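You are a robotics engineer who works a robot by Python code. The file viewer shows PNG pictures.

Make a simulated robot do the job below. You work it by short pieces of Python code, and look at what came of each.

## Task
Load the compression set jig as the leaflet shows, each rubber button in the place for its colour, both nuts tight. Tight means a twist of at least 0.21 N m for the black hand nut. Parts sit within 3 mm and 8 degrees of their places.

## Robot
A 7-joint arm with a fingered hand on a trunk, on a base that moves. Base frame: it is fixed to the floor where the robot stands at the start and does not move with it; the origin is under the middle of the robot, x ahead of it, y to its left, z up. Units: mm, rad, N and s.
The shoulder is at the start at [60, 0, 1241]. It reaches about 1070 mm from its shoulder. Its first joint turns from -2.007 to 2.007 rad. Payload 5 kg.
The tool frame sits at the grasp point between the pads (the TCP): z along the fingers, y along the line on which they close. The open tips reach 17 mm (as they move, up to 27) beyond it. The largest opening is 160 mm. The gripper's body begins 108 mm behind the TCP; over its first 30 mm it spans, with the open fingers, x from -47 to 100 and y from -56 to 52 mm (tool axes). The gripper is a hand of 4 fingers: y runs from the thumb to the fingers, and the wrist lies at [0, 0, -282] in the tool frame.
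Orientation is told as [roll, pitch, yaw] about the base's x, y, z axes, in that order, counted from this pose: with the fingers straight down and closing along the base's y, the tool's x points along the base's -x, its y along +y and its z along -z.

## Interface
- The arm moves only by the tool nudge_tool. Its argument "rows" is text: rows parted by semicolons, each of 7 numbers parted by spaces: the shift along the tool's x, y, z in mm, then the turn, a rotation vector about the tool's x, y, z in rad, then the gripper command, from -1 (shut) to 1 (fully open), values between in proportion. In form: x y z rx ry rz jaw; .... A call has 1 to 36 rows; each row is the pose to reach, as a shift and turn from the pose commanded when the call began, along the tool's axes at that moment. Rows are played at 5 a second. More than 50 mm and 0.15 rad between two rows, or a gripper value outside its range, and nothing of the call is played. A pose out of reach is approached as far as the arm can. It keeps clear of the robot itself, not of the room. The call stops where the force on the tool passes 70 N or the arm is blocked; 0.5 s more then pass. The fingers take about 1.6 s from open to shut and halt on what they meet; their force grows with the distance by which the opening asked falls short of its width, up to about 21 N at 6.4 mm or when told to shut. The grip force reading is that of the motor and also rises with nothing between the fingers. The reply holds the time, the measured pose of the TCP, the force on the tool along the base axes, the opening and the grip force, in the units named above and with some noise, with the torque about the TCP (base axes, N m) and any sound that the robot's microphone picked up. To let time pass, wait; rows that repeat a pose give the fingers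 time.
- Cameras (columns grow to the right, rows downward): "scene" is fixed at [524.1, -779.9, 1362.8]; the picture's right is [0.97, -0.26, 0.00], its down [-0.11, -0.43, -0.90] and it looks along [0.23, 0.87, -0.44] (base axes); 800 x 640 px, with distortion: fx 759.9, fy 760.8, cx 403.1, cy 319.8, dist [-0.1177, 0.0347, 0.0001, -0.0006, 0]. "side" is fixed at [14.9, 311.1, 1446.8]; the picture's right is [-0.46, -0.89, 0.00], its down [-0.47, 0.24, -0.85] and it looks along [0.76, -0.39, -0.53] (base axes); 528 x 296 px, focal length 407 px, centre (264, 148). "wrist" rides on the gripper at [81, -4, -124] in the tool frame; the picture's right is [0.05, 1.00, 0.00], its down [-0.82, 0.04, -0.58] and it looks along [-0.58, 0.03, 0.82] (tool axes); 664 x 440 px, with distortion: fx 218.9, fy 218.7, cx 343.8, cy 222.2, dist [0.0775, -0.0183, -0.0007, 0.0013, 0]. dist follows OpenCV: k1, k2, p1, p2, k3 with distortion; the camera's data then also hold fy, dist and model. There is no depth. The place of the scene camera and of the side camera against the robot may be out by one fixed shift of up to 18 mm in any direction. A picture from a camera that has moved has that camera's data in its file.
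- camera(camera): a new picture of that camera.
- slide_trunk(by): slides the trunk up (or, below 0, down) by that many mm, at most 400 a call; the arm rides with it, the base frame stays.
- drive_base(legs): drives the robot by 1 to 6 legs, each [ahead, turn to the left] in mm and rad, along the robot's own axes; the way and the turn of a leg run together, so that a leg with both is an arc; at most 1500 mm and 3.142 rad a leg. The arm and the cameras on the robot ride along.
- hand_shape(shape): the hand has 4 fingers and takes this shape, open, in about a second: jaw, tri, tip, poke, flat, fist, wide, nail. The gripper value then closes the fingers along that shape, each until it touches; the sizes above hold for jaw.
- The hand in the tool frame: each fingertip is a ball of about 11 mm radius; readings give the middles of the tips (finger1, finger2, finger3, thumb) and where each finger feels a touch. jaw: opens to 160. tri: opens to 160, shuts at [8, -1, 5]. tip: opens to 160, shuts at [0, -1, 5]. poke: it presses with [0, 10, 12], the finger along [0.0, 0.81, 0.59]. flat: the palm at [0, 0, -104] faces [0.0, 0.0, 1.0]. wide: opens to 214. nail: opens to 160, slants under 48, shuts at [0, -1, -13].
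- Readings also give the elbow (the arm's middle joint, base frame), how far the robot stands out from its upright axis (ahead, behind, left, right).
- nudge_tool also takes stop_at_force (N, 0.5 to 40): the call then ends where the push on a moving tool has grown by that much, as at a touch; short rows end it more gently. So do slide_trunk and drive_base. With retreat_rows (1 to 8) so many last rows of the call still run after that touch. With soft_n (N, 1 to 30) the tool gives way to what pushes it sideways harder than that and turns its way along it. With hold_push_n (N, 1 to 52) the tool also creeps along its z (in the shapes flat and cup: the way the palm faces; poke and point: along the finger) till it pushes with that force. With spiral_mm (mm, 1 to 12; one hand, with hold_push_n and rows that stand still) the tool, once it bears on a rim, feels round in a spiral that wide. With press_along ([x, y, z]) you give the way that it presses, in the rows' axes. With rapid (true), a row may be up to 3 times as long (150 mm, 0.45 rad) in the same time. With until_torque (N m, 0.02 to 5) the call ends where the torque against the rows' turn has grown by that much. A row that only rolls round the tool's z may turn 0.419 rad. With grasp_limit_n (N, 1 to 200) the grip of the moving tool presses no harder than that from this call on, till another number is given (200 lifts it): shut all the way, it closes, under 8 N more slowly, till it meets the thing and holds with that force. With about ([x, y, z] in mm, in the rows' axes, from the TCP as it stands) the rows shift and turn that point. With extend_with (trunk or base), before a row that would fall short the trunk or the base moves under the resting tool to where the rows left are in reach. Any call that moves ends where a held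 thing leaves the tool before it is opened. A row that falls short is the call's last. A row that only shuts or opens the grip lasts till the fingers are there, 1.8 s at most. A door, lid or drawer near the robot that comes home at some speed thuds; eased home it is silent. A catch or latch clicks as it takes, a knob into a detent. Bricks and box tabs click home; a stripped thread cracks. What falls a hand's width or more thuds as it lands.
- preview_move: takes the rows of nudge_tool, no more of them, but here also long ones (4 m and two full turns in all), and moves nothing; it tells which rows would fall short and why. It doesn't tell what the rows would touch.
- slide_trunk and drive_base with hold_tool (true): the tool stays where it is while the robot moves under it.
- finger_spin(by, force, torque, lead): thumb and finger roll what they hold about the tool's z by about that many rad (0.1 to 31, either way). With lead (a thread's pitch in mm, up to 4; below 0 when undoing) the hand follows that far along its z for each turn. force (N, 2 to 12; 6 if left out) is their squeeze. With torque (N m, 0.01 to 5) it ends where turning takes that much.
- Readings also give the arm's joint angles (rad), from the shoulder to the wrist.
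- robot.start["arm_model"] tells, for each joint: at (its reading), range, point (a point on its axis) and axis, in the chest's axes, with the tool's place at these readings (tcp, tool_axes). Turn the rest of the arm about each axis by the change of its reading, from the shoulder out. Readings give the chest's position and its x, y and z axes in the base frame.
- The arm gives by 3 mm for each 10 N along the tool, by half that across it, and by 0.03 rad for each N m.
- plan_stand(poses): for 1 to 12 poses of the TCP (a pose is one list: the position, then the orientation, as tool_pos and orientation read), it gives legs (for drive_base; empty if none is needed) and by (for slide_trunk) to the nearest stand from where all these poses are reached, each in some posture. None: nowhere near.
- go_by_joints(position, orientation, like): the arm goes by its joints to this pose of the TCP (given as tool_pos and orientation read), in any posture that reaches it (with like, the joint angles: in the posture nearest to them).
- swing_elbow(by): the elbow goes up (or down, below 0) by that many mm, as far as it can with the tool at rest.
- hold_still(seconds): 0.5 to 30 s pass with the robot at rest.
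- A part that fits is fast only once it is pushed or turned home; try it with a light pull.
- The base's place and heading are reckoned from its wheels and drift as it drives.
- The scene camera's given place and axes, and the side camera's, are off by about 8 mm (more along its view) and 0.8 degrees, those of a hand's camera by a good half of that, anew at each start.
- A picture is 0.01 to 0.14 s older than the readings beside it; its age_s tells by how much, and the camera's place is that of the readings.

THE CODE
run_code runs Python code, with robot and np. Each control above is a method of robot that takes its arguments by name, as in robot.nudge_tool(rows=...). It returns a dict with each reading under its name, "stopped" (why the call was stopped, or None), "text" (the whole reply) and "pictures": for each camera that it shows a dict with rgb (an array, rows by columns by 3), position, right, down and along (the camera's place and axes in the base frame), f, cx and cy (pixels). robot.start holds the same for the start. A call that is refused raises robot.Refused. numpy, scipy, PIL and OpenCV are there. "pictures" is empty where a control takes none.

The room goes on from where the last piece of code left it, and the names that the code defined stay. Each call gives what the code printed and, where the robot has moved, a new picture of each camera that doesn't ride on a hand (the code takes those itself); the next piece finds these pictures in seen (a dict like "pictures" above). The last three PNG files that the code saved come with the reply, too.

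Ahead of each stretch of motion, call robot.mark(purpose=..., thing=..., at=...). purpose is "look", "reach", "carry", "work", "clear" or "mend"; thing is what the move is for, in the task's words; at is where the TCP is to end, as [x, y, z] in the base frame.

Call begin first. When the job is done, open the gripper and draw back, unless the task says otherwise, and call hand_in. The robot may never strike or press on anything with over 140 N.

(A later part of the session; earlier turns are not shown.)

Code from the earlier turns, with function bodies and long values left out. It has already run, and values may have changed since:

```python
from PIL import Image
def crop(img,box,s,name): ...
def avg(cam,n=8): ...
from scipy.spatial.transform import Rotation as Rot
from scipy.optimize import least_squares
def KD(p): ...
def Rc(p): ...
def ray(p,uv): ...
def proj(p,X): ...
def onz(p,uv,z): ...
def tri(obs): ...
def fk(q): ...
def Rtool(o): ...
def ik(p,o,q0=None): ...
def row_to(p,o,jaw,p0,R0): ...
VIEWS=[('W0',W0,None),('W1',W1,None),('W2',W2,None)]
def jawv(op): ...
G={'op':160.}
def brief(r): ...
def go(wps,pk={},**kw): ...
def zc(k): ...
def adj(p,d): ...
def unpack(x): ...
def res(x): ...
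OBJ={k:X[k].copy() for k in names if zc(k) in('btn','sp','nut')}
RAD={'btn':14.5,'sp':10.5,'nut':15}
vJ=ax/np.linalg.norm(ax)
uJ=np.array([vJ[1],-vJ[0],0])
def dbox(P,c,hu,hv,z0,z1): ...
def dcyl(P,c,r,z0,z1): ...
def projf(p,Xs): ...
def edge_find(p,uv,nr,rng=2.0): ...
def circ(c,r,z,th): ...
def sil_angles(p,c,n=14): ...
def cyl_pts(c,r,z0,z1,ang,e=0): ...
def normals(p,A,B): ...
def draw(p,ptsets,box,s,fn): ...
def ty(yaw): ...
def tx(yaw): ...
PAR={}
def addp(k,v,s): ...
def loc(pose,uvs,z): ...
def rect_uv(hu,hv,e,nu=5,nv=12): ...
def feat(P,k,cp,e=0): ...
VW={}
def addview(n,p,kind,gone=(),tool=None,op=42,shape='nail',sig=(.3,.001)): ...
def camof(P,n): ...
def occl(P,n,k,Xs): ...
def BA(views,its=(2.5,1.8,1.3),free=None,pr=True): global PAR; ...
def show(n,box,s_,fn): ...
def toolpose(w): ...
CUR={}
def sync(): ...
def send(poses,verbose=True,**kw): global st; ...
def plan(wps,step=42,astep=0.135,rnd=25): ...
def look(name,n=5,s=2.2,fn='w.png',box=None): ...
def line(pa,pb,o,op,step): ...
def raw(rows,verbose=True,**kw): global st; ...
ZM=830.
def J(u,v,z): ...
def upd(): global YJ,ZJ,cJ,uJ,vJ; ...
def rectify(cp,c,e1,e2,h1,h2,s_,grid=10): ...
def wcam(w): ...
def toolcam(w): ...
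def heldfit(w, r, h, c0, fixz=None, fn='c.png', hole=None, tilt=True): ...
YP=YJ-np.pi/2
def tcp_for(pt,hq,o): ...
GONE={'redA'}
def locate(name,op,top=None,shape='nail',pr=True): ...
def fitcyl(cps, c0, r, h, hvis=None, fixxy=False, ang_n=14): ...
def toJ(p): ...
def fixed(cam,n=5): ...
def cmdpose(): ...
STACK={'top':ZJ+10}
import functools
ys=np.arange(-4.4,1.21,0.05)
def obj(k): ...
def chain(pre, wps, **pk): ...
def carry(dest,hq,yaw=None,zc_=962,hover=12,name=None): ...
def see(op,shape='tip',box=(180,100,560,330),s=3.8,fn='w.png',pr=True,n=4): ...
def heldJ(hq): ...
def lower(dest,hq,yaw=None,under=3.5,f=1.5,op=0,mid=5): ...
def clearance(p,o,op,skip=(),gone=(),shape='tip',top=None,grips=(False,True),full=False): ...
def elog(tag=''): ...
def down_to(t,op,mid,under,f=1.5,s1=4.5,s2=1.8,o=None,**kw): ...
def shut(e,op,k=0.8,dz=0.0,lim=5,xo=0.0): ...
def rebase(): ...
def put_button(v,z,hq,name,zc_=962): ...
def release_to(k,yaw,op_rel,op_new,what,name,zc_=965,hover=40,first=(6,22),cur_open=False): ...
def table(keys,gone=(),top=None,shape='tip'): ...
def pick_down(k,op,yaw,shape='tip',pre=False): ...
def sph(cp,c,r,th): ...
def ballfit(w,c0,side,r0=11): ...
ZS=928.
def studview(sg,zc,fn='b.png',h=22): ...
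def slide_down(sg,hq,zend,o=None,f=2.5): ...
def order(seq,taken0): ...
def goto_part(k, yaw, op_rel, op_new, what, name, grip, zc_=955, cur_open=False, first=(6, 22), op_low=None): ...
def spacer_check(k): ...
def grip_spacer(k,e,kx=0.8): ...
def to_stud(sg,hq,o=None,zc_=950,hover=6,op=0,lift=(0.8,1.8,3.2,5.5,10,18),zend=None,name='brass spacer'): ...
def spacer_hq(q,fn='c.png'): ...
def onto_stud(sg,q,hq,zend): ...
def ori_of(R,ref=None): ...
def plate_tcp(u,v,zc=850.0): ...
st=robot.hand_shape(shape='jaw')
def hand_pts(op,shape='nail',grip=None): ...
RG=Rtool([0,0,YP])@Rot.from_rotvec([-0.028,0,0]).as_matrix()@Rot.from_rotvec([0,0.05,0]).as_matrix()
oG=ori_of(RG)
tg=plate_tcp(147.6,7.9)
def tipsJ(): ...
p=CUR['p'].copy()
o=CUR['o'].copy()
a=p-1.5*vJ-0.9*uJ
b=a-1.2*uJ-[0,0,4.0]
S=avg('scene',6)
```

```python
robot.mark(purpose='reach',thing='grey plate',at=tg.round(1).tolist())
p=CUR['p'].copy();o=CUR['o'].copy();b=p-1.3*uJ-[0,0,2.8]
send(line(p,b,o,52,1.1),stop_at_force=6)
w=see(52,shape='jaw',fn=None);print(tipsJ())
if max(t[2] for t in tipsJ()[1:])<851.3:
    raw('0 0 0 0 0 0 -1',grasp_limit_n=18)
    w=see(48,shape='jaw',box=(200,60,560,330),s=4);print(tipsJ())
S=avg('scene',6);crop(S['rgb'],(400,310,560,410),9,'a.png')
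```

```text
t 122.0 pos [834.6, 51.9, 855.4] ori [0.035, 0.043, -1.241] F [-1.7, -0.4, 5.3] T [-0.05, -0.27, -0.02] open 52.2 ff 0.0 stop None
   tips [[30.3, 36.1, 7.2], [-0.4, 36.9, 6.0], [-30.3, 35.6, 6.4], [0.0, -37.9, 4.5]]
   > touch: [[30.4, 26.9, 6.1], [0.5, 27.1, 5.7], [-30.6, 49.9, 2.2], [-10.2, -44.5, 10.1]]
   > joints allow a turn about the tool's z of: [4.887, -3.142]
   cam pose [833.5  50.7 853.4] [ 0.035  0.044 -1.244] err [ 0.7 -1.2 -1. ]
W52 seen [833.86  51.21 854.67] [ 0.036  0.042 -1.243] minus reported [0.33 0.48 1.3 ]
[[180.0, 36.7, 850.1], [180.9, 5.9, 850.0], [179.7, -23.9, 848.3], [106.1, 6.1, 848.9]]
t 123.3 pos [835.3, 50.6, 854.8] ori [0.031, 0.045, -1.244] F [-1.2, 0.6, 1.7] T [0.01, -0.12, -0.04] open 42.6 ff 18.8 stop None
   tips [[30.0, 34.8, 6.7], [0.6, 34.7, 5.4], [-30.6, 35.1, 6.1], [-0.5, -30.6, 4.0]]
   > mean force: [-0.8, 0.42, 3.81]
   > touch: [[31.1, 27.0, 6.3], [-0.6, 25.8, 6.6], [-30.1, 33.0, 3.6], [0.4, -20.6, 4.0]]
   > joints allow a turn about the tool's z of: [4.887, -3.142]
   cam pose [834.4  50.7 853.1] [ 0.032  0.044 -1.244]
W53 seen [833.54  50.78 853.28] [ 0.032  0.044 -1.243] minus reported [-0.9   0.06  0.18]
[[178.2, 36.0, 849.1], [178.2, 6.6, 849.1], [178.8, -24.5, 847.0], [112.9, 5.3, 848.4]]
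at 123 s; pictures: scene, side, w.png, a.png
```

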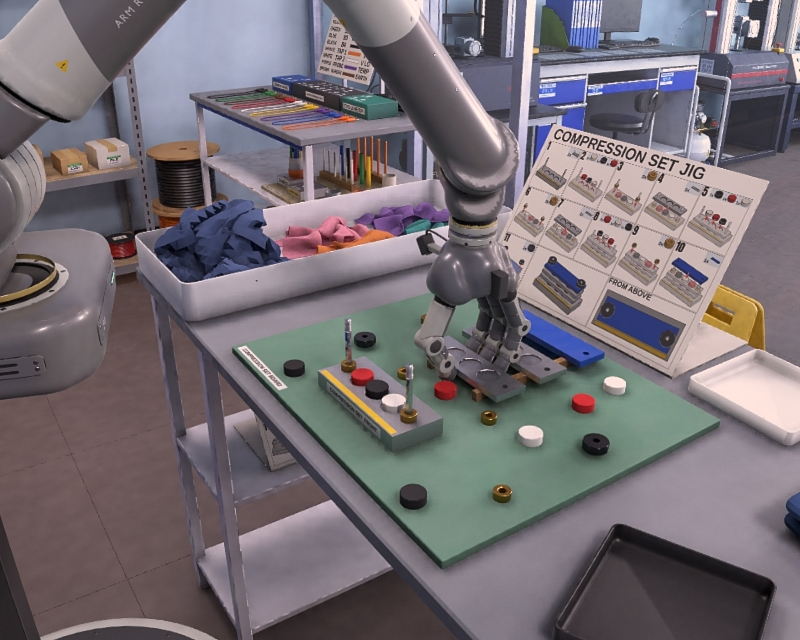

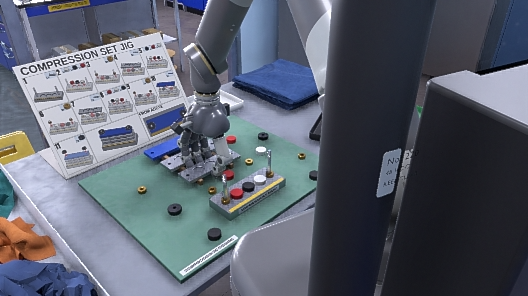

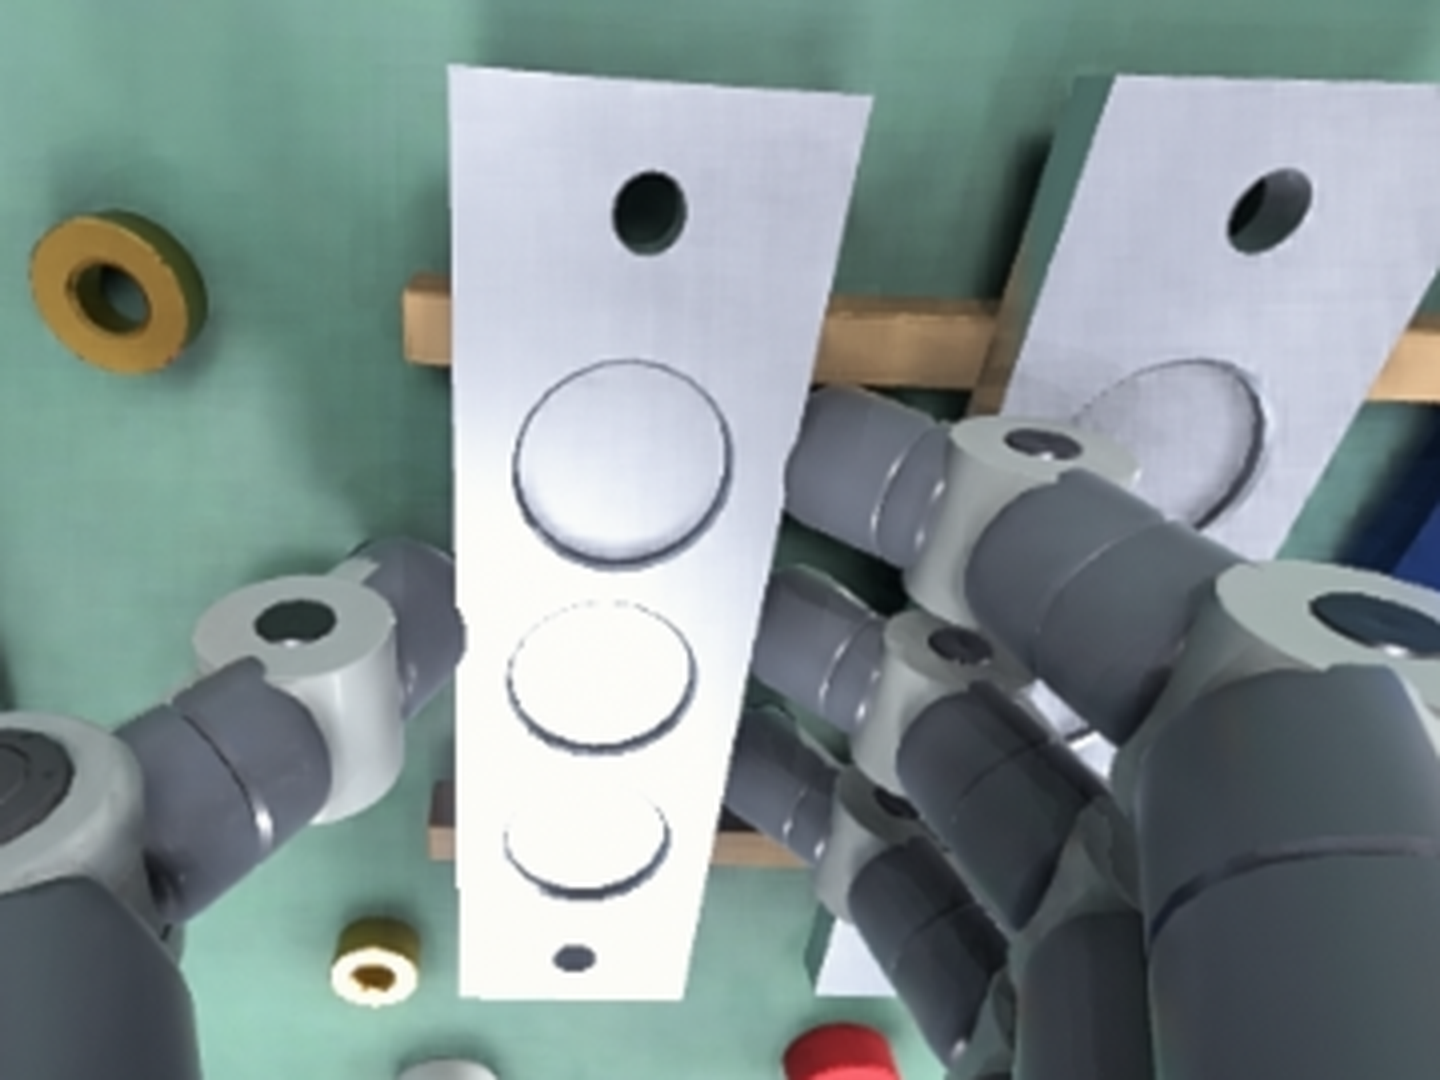

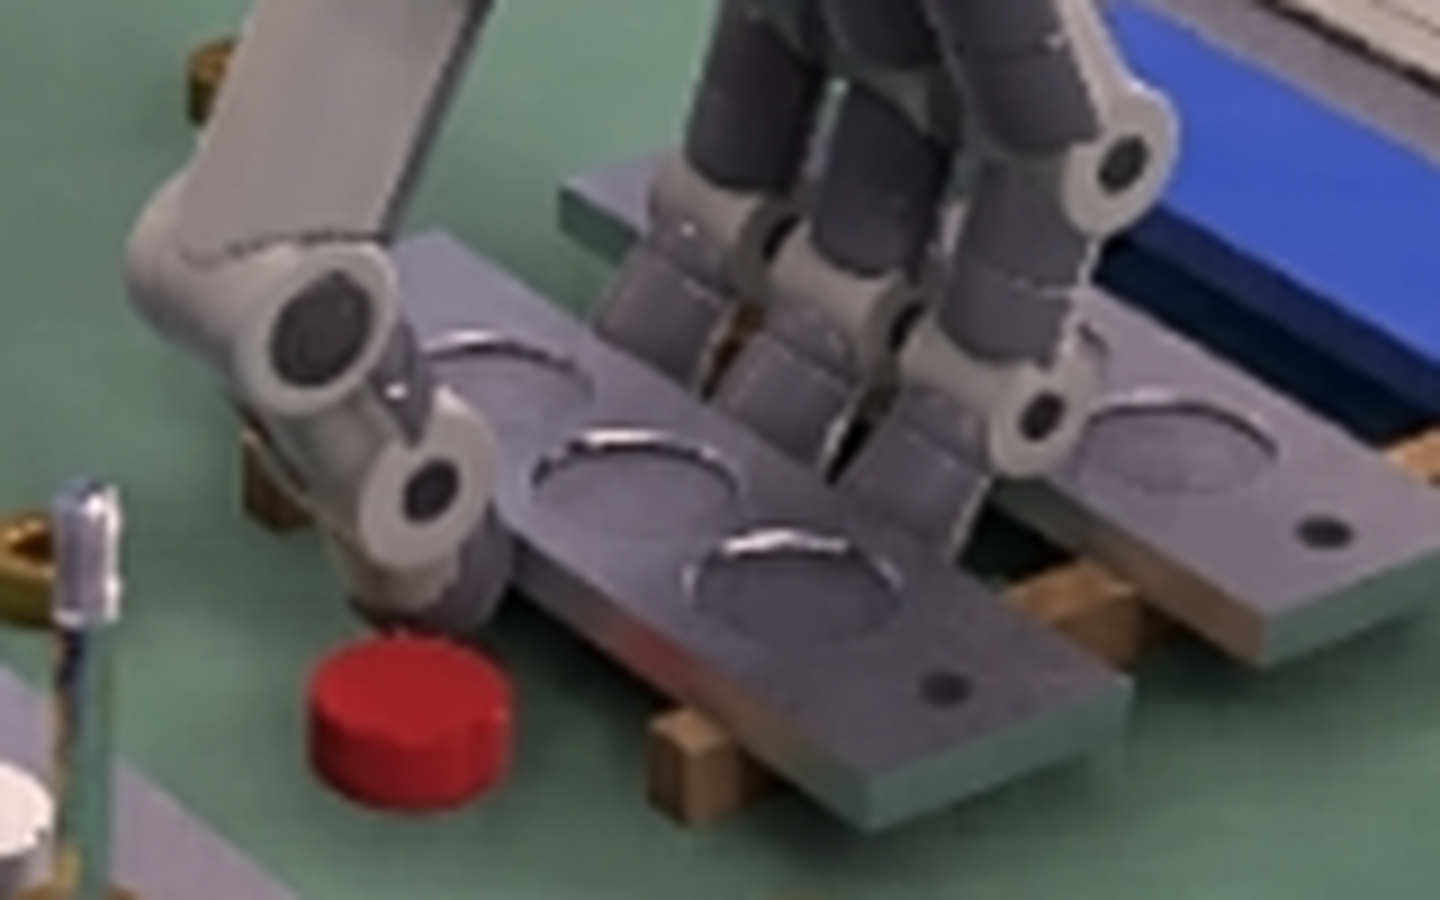

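```python
def plate_pts(e=0):
    hu,hv=24.1,83.1;a=np.linspace(-.85,.85,9)+e;b=np.linspace(-.96,.96,40)+e;th=np.linspace(0,6.283,16,endpoint=False)+e
    bf=b[(np.abs(np.linspace(-.96,.96,40)*hv-8)>48)];bn=b[(np.abs(np.linspace(-.96,.96,40)*hv-6)>18)]
    hh=np.c_[HR*np.cos(th),HR*np.sin(th)]
    Q=np.r_[np.c_[a*hu,np.full(9,hv)],np.c_[a*hu,np.full(9,-hv)],np.c_[np.full(len(bf),hu),bf*hv],np.c_[np.full(len(bn),-hu),bn*hv],hh+[0,70],hh-[0,70]]
    return np.c_[Q,np.zeros(len(Q))]
HR=4.3
def platefit(w,T0,fn='c.png',rngs=(5,3,2,1.3,1.2)):
    # T = (R,t): plate top frame (u,v,up) in the tool frame
    cp=toolcam(w);R0,t0=T0;x=np.zeros(6)
    def pts(x,e=0): return plate_pts(e)@(R0@Rot.from_rotvec(x[3:]).as_matrix()).T+t0+x[:3]
    for rng in rngs:
        uv,nr=normals(cp,pts(x),pts(x,0.01));off,ok=edge_find(w,uv,nr,rng);tg_=uv+off[:,None]*nr
        so=least_squares(lambda x:np.r_[((projf(cp,pts(x))-tg_)*nr).sum(1)[ok]/0.2,x[:3]/5,x[3:]/0.05],x,loss='soft_l1');x=so.x
    if fn: draw(cp,[pts(x)],(270,60,450,330),4.5,fn)
    print('plate fit',ok.sum(),'of',len(ok),'mad px',(np.median(np.abs(so.fun))*0.2).round(2),'change',x.round(3),'sd',np.sqrt(np.diag(np.linalg.inv(so.jac.T@so.jac))).round(3))
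    return R0@Rot.from_rotvec(x[3:]).as_matrix(),t0+x[:3]
RJ=np.stack([uJ,vJ,[0,0,1.]],1)
def plateJ(T):
    Rw=CUR['R']@T[0];c=CUR['p']+CUR['R']@T[1];print('plate top centre',toJ(c).round(2),'rot',Rot.from_matrix(RJ.T@Rw).as_rotvec().round(4),'holes below',[toJ(c+Rw@[0,s_*70,-9]).round(2).tolist() for s_ in(1,-1)])
T0=(CUR['R'].T@RJ,CUR['R'].T@(np.r_[PAR['p1'][:2],852.7]-CUR['p']))
T0=platefit(w,T0);plateJ(T0)
GONE.add('p1')
robot.mark(purpose='carry',thing='grey plate',at=J(0,9,875).round(1).tolist())
rebase();p=CUR['p'].copy();o=CUR['o'].copy()
send([(p+[0,0,z]-uJ*min(z*0.15,1.5),o,0) for z in(2,5,10,18,28)])
w=see(48,shape='jaw',fn=None);T1=platefit(w,T0);plateJ(T1)
```

```text
plate fit 97 of 97 mad px 0.17 change [ 0.112 -0.931 -0.298 -0.001  0.003 -0.006] sd [0.031 0.032 0.097 0.001 0.006 0.   ]
plate top centre [146.42  -2.92  -2.11] rot [-0.001  0.003 -0.006] holes below [[146.83, 67.07, -11.17], [145.96, -72.93, -11.05]]
t 124.8 pos [832.7, 51.8, 882.6] ori [0.028, 0.049, -1.243] F [0.2, -0.9, -5.5] T [0.06, 0.05, -0.03] open 42.3 ff 18.1 stop None
   tips [[30.0, 34.8, 6.7], [-0.3, 35.1, 6.4], [-30.6, 35.1, 6.1], [-0.5, -30.6, 4.0]]
   > touch: [[30.0, 26.7, 5.5], [-0.2, 27.1, 5.8], [-30.1, 27.2, 6.4], [-0.1, -21.0, 4.4]]
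   > joints allow a turn about the tool's z of: [5.061, -3.142]
   cam pose [832.2  51.6 881.4] [ 0.026  0.049 -1.244] err [-0.4  0.3  0.9]
W54 seen [831.41  51.31 881.12] [ 0.027  0.047 -1.243] minus reported [-0.81 -0.29 -0.31]
plate fit 96 of 97 mad px 0.17 change [-0.17  -0.037  0.692  0.01   0.     0.003] sd [0.029 0.033 0.108 0.001 0.007 0.   ]
plate top centre [144.56  -1.87  25.  ] rot [ 0.011  0.008 -0.003] holes below [[144.7, 68.22, 16.81], [144.28, -71.77, 15.2]]
at 125 s; pictures: scene, side, c.png
```

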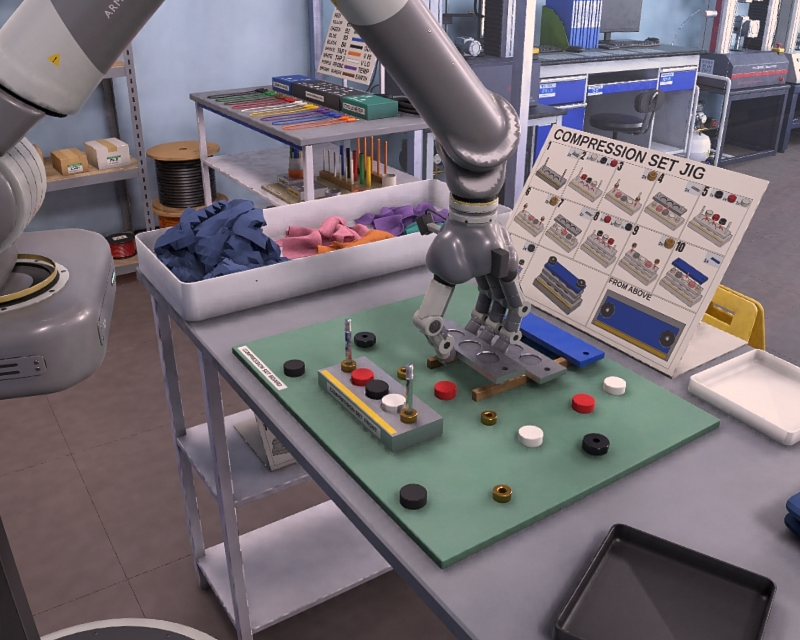

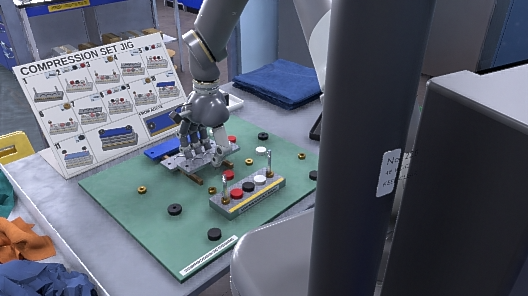

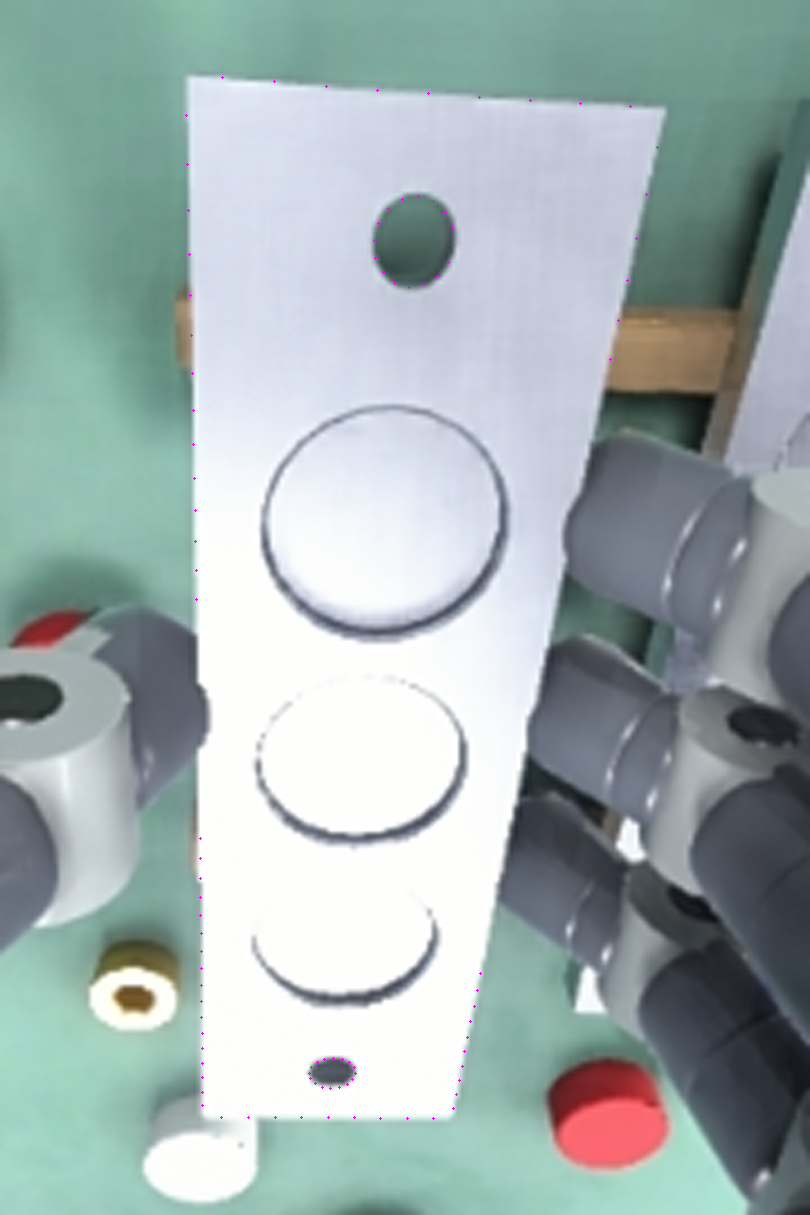

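```python
elog()
def plate_pose(T,zbot,du=0,dv=0):
    R=RJ@T[0].T;return J(du,dv,zbot+9)-R@T[1],ori_of(R)
BIAS=np.array([-0.7,-0.4,-1.8])
t,o=plate_pose(T1,ZS+6);rebase();p=CUR['p'].copy()
rows=plan([(np.r_[(p+0.15*(t-p))[:2],t[2]+14],o,0),(t+[0,0,14],o,0),(t+[0,0,5],o,0)],rnd=25,step=30)+[(t+[0,0,z],o,0) for z in(3,1.5,.5,0)]
send(rows)
w=see(48,shape='jaw',box=(200,60,500,330),s=4);T1=platefit(w,T1);plateJ(T1);elog()
```

```text
cmd [833.3  51.9 881.9] seen-cmd [-1.86 -0.54 -0.8 ] [-0.003 -0.     0.003] tool_pos-cmd [-0.6 -0.1  0.7]
t 127.6 pos [695.3, 7.1, 944.5] ori [0.032, 0.038, -1.243] F [0.4, -0.1, -4.5] T [0.02, 0.01, 0.02] open 42.1 ff 18.2 stop None
   tips [[30.0, 34.8, 6.7], [-0.3, 35.1, 6.4], [-30.6, 35.1, 6.1], [-0.5, -30.6, 4.0]]
   > touch: [[29.4, 27.1, 5.7], [0.1, 27.4, 6.0], [-29.9, 27.1, 5.6], [-0.6, -20.4, 5.0]]
   > joints allow a turn about the tool's z of: [5.585, -3.142]
   cam pose [694.    6.3 944. ] [ 0.034  0.036 -1.243] err [ 0.3 -0.8  0.1]
W55 seen [693.65   6.92 944.07] [ 0.034  0.037 -1.243] minus reported [-0.38  0.6   0.03]
plate fit 84 of 97 mad px 0.28 change [ 0.122 -0.734 -2.704  0.041  0.004  0.014] sd [0.047 0.046 0.118 0.001 0.008 0.001]
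plate top centre [-0.99 -0.18 90.72] rot [0.042 0.006 0.011] holes below [[-1.79, 70.13, 84.68], [-0.3, -69.74, 78.79]]
 cmd [694.4   7.6 945.8] seen-cmd [-0.75 -0.7  -1.76] [ 0.001  0.002 -0.003] tool_pos-cmd [ 0.9 -0.5 -1.3]
at 128 s; pictures: scene, side, w.png, c.png
```

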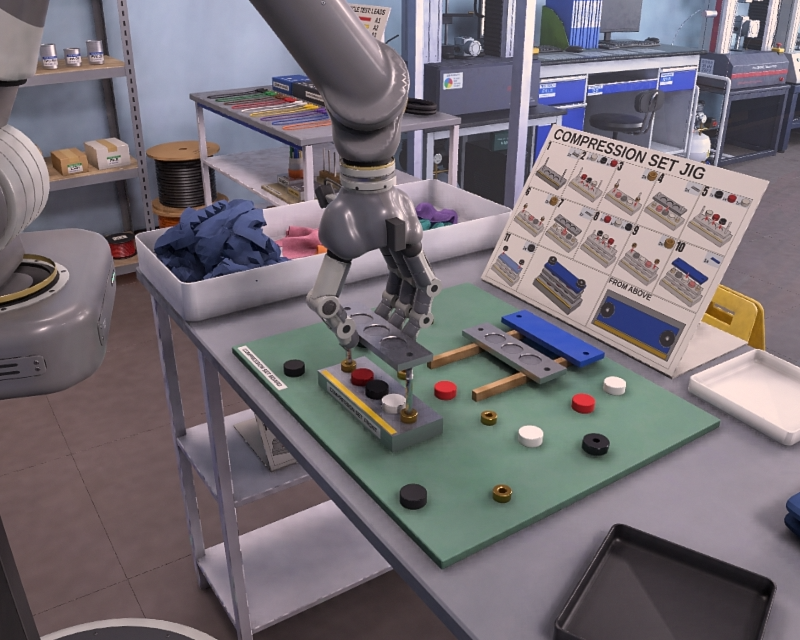

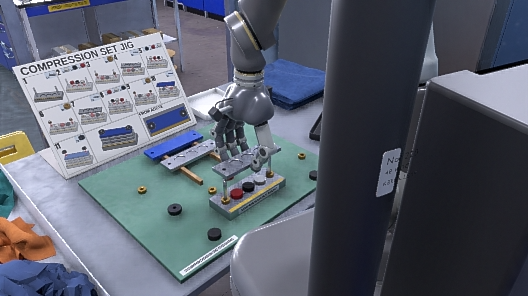

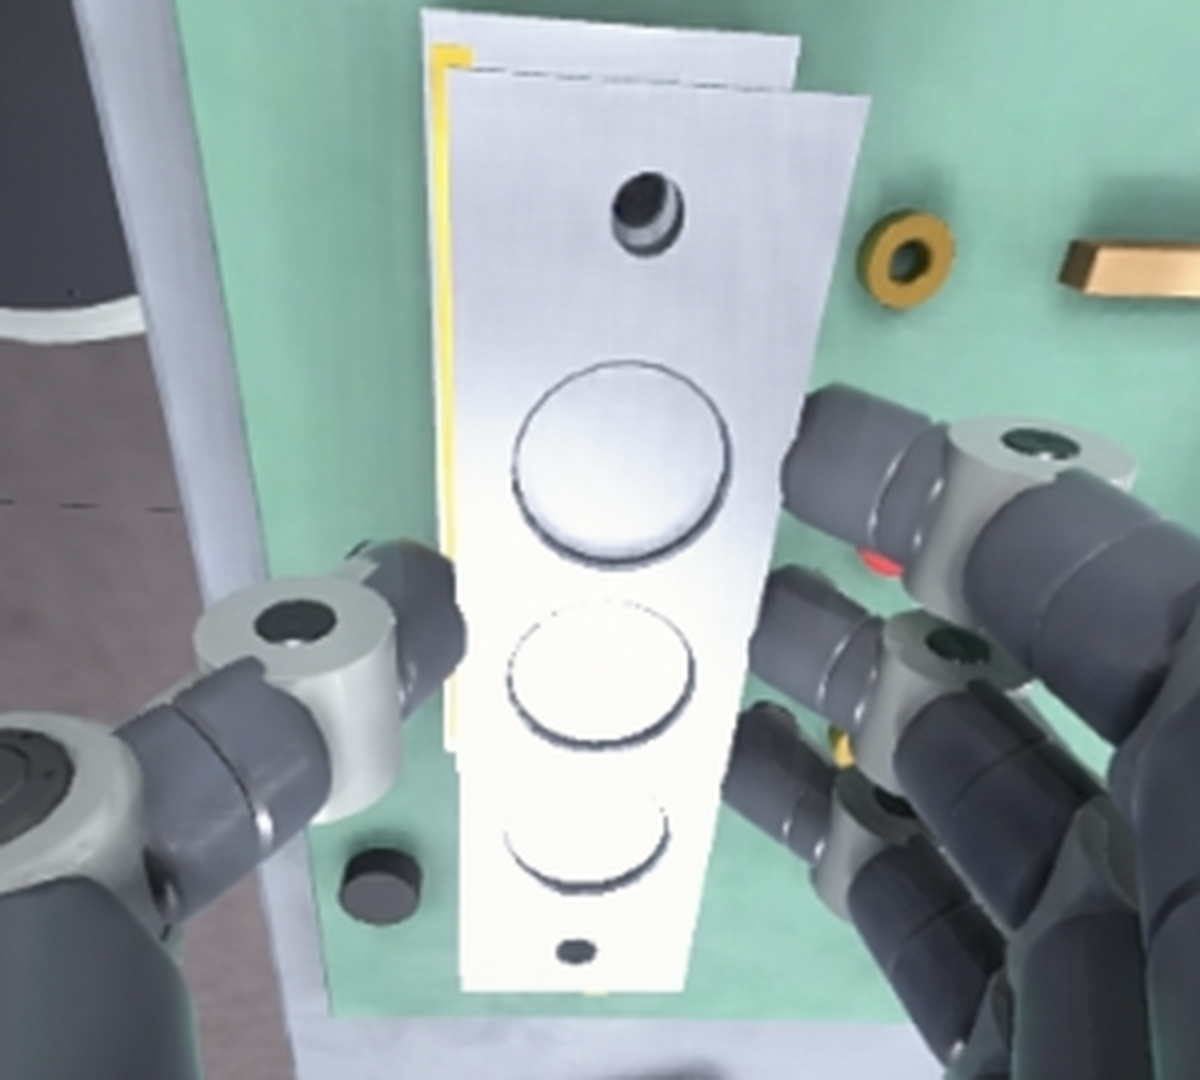

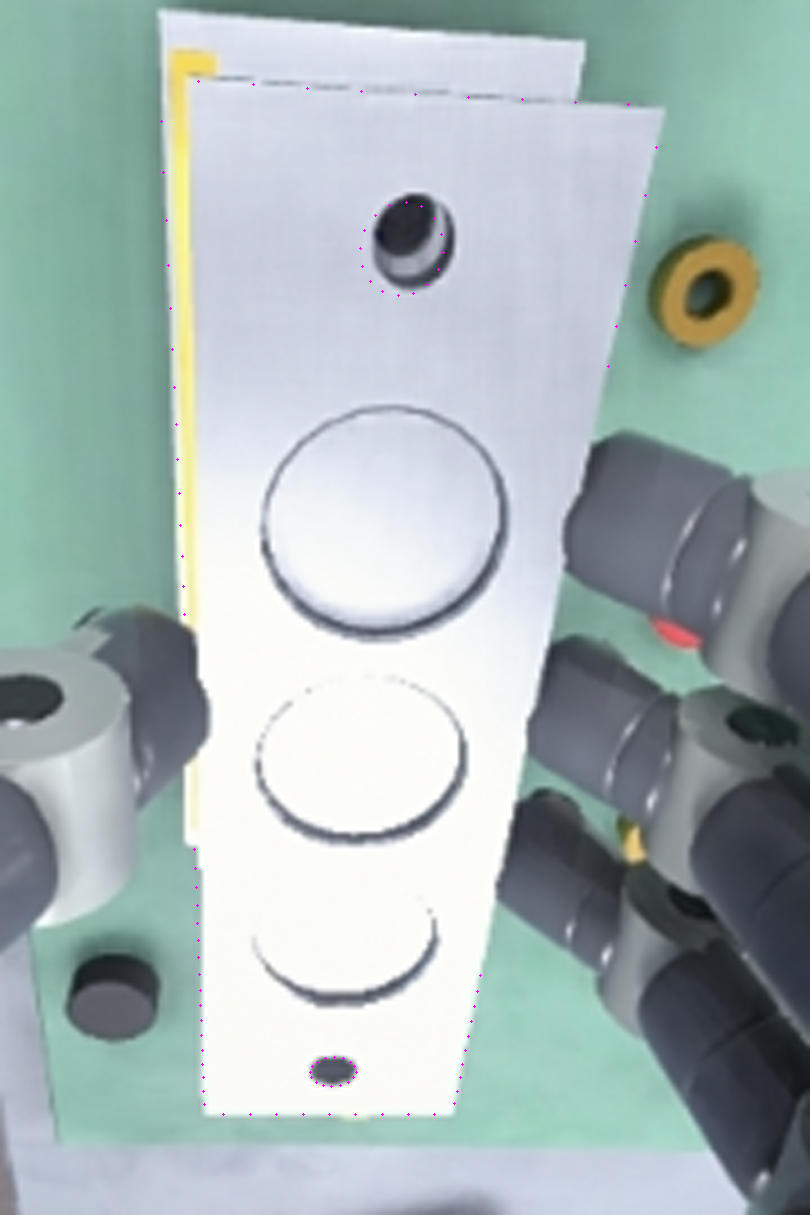

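```python
VD={n:(w_,t_) for n,w_,t_ in VIEWS}
T1=platefit(VD['W54'][0],T0,fn=None);T1=platefit(w,T1,rngs=(1.5,1.2,1.0),fn=None);plateJ(T1)
def holeview(T,fn='a.png'):
    cp=CUR['cam'];Rw=CUR['R']@T[0];c=CUR['p']+CUR['R']@T[1];th=np.linspace(0,6.283,24,endpoint=False);ims=[]
    for s_,cq in((1,cp),(-1,fixed('scene',8)),(1,fixed('scene',8))):
        h=c+Rw@[0,s_*70,0];u=projf(cq,J(0,70*s_,ZS+4))[0].astype(int);r=16
        ims.append(draw(cq,[circ(h,HR,h[2],th),circ(J(0,70*s_,0),3.0,ZS,th)],(u[0]-r,u[1]-r,u[0]+r,u[1]+r),15,None))
    Image.fromarray(np.hstack(ims)).save(fn)
holeview(T1)
```

```text
plate fit 96 of 97 mad px 0.17 change [-0.17  -0.037  0.692  0.01   0.     0.003] sd [0.029 0.033 0.108 0.001 0.007 0.   ]
plate fit 96 of 97 mad px 0.13 change [-0.155  0.099  0.36   0.002  0.008  0.001] sd [0.032 0.027 0.087 0.001 0.005 0.   ]
plate top centre [-0.05 -0.34 87.68] rot [ 0.004  0.009 -0.003] holes below [[0.04, 69.69, 78.93], [-0.31, -70.31, 78.43]]
at 128 s; pictures: a.png
```

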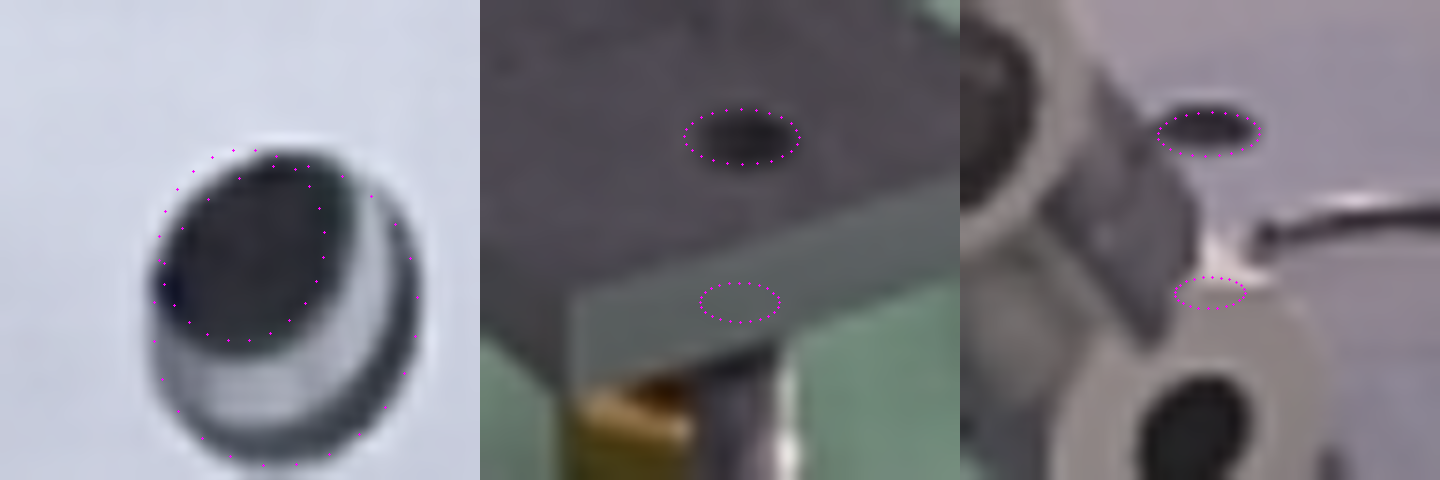

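```python
def plate_down(T,zend,corr,f=7):
    p=CUR['p'].copy();o=CUR['o'].copy();zb=(p+CUR['R']@T[1])[2]-9;z=lambda zz:p+corr+[0,0,zz-zb]
    send(line(p,z(ZS+2),o,0,2)+line(z(ZS+2),z(ZS-8),o,0,1.7)+line(z(ZS-8),z(zend+4),o,0,4.9)+line(z(zend+4),z(zend-3),o,0,1.8),stop_at_force=f)
plate_down(T1,ZJ+9.6,0.35*uJ+0.15*vJ)
w=see(48,shape='jaw',box=(200,60,500,330),s=4);plateJ(T1);elog()
```

```text
t 132.4 pos [695.9, 7.5, 874.8] ori [0.034, 0.037, -1.242] F [-0.7, 0.1, -0.7] T [-0.01, 0.08, 0.01] open 41.9 ff 18.3 stop None
   tips [[30.0, 34.8, 6.7], [-0.5, 34.1, 6.2], [-29.5, 34.5, 6.0], [-0.5, -30.6, 4.0]]
   > touch: [[30.1, 26.6, 5.9], [0.0, 25.9, 6.0], [-30.1, 25.6, 4.3], [0.2, -22.4, 5.5]]
   > joints allow a turn about the tool's z of: [5.236, -3.316]
   cam pose [694.1   6.6 875.3] [ 0.034  0.034 -1.243] err [ 0.1 -0.5  3.3]
W56 seen [694.22   7.02 874.76] [ 0.034  0.035 -1.243] minus reported [ 0.16  0.4  -0.58]
plate top centre [ 0.52 -0.43 18.38] rot [ 0.002  0.009 -0.003] holes below [[0.61, 69.59, 9.52], [0.26, -70.41, 9.25]]
 cmd [694.8   7.6 873.9] seen-cmd [-0.55 -0.56  0.86] [-0.001  0.001 -0.003] tool_pos-cmd [ 1.1 -0.1  0.9]
at 132 s; pictures: scene, side, w.png
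```

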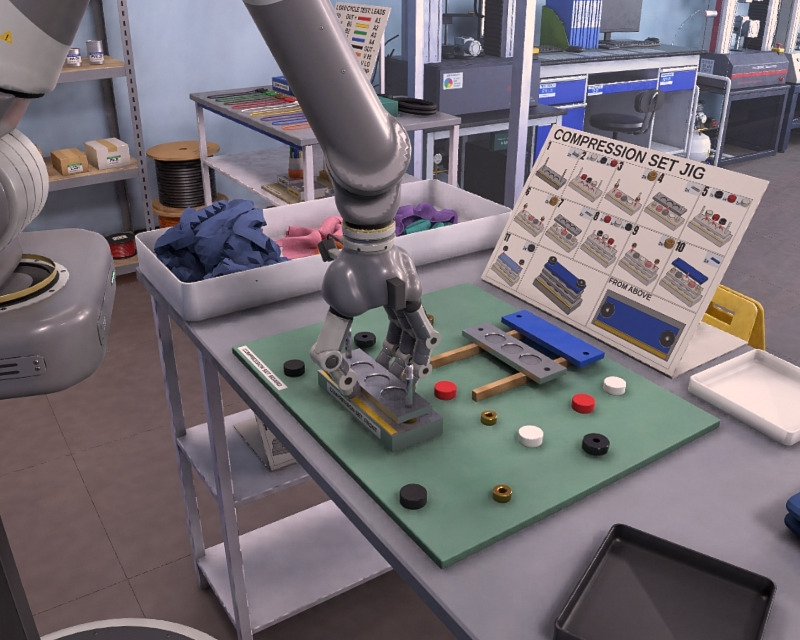

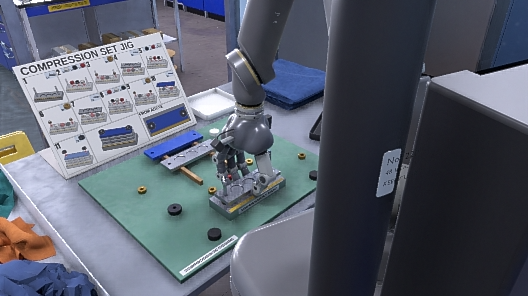

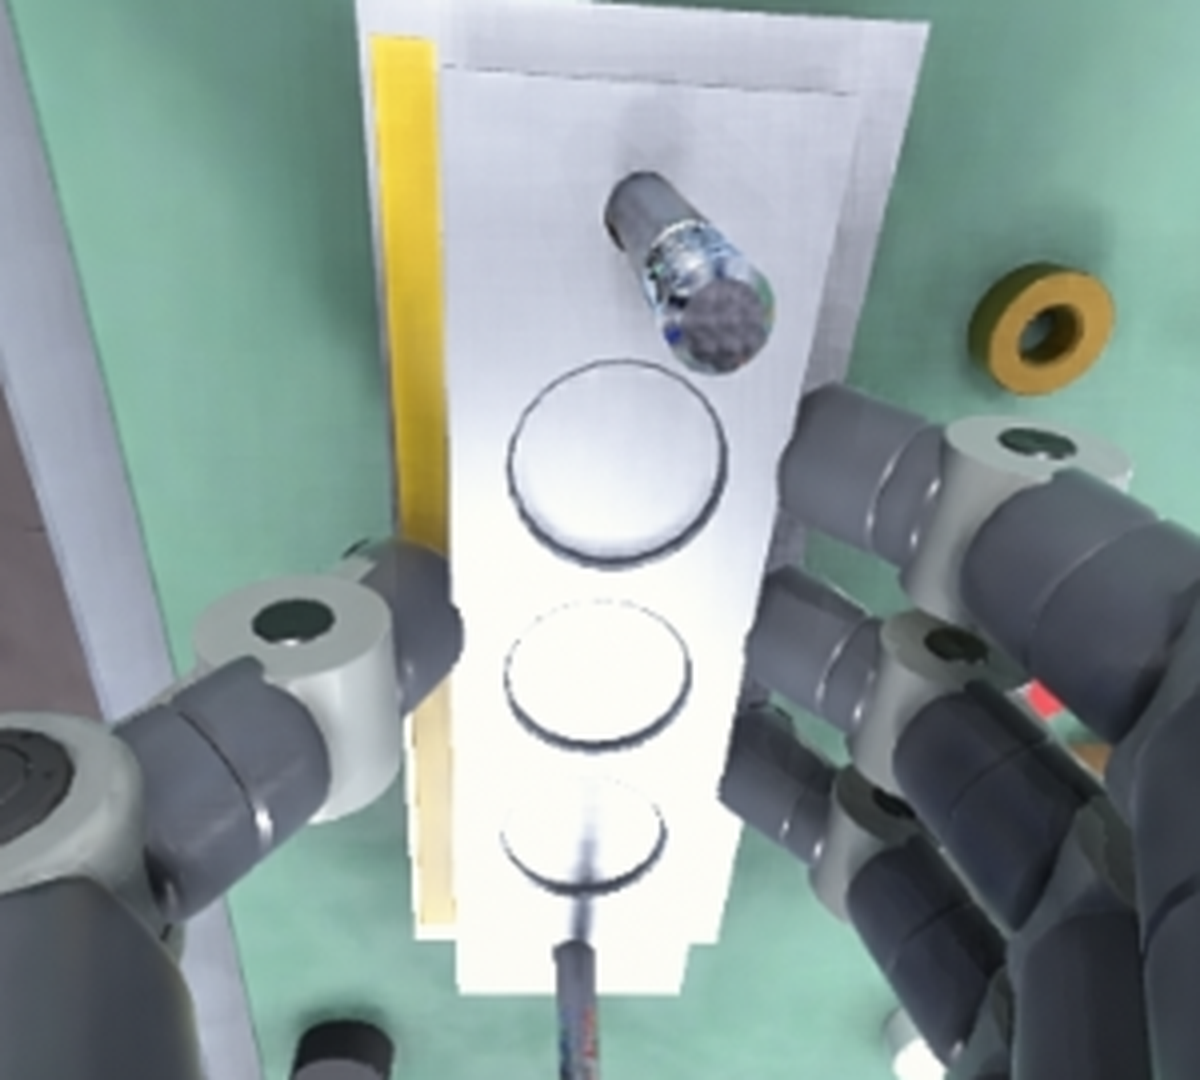

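```python
STACK['top']=ZJ+18.5
addview('Sx',avg('scene',8),'S',gone=GONE,tool=dict(pos=CUR['p'].copy(),ori=CUR['o'].copy()),op=48,shape='jaw');VW['Sx']['top']=STACK['top']
q=fitcyl([fixed('scene',8)],obj('redB')+[0,-2,12.2],14.1,12) if False else None
BA(['Sx'],its=(3.5,2,1.3),free=['redB','p2'],pr=False)
print(toJ(obj('redB')),toJ(np.r_[PAR['p2'][:2],0]),PAR['p2'][2]-YJ)
for k in OBJ: OBJ[k]=np.r_[PAR[k],830+PAR[zc(k)][1]]
_cl2=clearance
def clearance(p,o,op,skip=(),gone=(),shape='tip',top=None,grips=(False,True),full=False):
    D=_cl2(p,o,op,skip,gone,shape,top,grips,True);o=[0,0,o] if np.isscalar(o) else o
    PP=[hand_pts(op,shape,g) for g in grips];P=np.concatenate([a for a,b in PP])@Rtool(o).T+p;Rr=np.concatenate([b for a,b in PP])-1
    for s_ in(1,-1): D['rail%d'%s_]=(dbox(P,J(225,50*s_,0),110,5,ZM,843.7)-Rr).min()
    k=min(D,key=D.get);return D if full else (D[k],k)
import itertools
def order2(groups,taken0):
    ARR={}
    for k in OBJ:
        if k in taken0: continue
        sp=zc(k)=='sp'
        for lay in set(l for g,l in groups):
            v=[clearance(np.r_[OBJ[k][:2],ZM+(5 if sp else 18.5)],y,2*RAD[zc(k)]+8,skip=(k,),top=ZJ+18.5*lay+10,full=True,shape='nail' if sp else 'tip') for y in ys]
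            ARR[k,lay]={o:np.array([d[o] for d in v]) for o in v[0]}
    @functools.lru_cache(None)
    def best(i,left,taken):
        if not left:
            if i+1==len(groups): return 0,()
            return best(i+1,groups[i+1][0],taken)
        lay=groups[i][1];out=(1e9,())
        for c in set(left):
            l2=list(left);l2.remove(c);l2=tuple(l2)
            if c in('p1','p2','p3'): return best(i,l2,taken|{c})
            for k in OBJ:
                if k in taken or not k.startswith(c): continue
                ks=[o for o in ARR[k,lay] if o not in taken];A=np.array([ARR[k,lay][o] for o in ks]);cl=A.min(0)
                cost=np.abs(ys-YP)+0.5*np.clip(7-cl,0,None)+2*np.clip(4-cl,0,None);j=np.argmin(cost);b=best(i,l2,taken|{k})
                if cost[j]+b[0]<out[0]: out=(cost[j]+b[0],((k,float(round(ys[j],2)),float(round(cl[j],1)),ks[A[:,j].argmin()]),)+b[1])
        return out
    return best(0,groups[0][0],frozenset(taken0))
groups=[(('white','red','black'),1),(('sp','sp'),1),(('p2',),1),(('white','red','black'),2),(('sp','sp'),2),(('p3',),2),(('nut','nut'),3)]
b=order2(groups,GONE);print(b[0]);[print(x) for x in b[1]]
```

```text
[ 93.387 -17.465 -25.081] [ 222.115   -0.266 -855.081] 0.0063183783257754755
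9.296631390018728
('redC', -1.25, 11.5, 'whiteB')
('whiteA', -1.25, 29.6, 'whiteB')
('blackA', -1.15, 9.0, 'nutA')
('sp2', -1.25, 38.0, 'nutA')
('sp6', -1.25, 8.8, 'nutB')
('whiteB', -3.35, 7.5, 'p3')
('redB', 0.1, 8.4, 'rail1')
('blackC', -1.25, 40.6, 'jig')
('sp4', 0.3, 3.4, 'nutA')
('sp5', -0.8, 5.4, 'rail-1')
('nutA', -1.25, 53.7, 'stack')
('nutB', -1.25, 66.7, 'wtray')
at 132 s; pictures: none, as the robot has not moved
```

```python
BIAS=np.array([-0.7,-0.4,-1.4])
def leave_and_shape(k,yaw,op_rel,shape,what,name,grip,op_new,zc_=962,zs=75):
    o2=np.array([0,0,yaw]);t=obj(k)-Rtool(o2)@np.array(grip)
    robot.mark(purpose='clear',thing=what,at=np.r_[CUR['p'][:2],zc_].round(1).tolist())
    raw('0 0 0 0 0 0 %.4f'%jawv(op_rel),verbose=False)
    robot.mark(purpose='reach',thing=name,at=t.round(1).tolist())
    rebase();p=CUR['p'].copy();o=CUR['o'].copy();dirv=np.r_[(t-p)[:2],0];L=np.linalg.norm(dirv);dirv/=L
    send(chain([(p+[0,0,6],o,op_rel),(p+[0,0,22],o,op_rel)],[(np.r_[p[:2],zc_],o,op_rel),(np.r_[(t-dirv*min(40,L/4))[:2],zc_-5],o2,op_rel),(np.r_[t[:2],max(ZM+zs,t[2]+56)],o2,op_rel)],rnd=24),verbose=False)
    global st
    st=robot.hand_shape(shape=shape);G['op']=160;sync();rebase();h=CUR['p'][2]-t[2]
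    zz=list(np.linspace(h-1,h-14,7))+list(np.linspace(h-19,12,3 if h<65 else 4))+[7,3.5,1.2,0]
    send([(t+[0,0,z],o2,op_new) for z in zz])
def button_check(k,op=38):
    w=see(op,box=(240,150,460,290),s=5,fn='a.png');e=CUR['R'].T@(obj(k)-CUR['p']);print('part in tool frame',e.round(2));return e
def grip_button(k,e):
    dx,dy=0.7*(e[0]-1.0),0.6*(e[1]+1.0);dz=max(0,e[2]-19.2)
    if np.hypot(dx,dy)>1.0 or dz>0.5:
        s_='%.2f %.2f %.2f 0 0 0 '%(dx,dy,dz);raw(s_+'%.4f;'%jawv(G['op'])+s_+'-1',grasp_limit_n=5)
    else: raw('0 0 0 0 0 0 -1',grasp_limit_n=5)
    GONE.add(k)
    w=see(25,box=(240,150,460,290),s=5,fn='a.png');q=heldfit(w,14.1,12.2,[1,-0.8,CUR['p'][2]-ZM-12.2],fn=None,tilt=False,fixz=0.05);print(q);return q[0][:3]+[0,0,12.2]
GB=[1.0,-1.0,19.0]
leave_and_shape('redC',YP,60,'tip','grey plate','red rubber button',GB,38)
e=button_check('redC')
S=fixed('scene',6);Image.fromarray(rectify(S,J(0,-83,ZJ+12),uJ,np.array([0,0,-1.]),60,25,10,grid=5)).save('b.png')
```

```text
t 141.1 pos [955.0, -60.9, 850.5] ori [0.002, 0.003, -1.25] F [-0.2, -0.2, 1.4] T [0.02, 0.06, 0.0] open 37.8 ff 0.1 stop None
   tips [[29.8, 120.0, -11.0], [0.2, 29.4, 5.5], [-29.7, 124.0, -13.8], [0.1, -30.8, 4.3]]
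   > touch: [-, -, -, [-4.5, -34.9, 19.5]]
   > joints allow a turn about the tool's z of: [4.712, -2.618]
   cam pose [955.9 -60.5 848.9] [ 0.003  0.004 -1.252] err [ 0.9  1.6 -0.1]
W57 seen [954.47 -61.44 849.74] [ 0.004  0.003 -1.251] minus reported [-1.47 -0.92  0.86]
part in tool frame [ 0.17 -0.8  19.73]
at 141 s; pictures: scene, side, a.png, b.png
```

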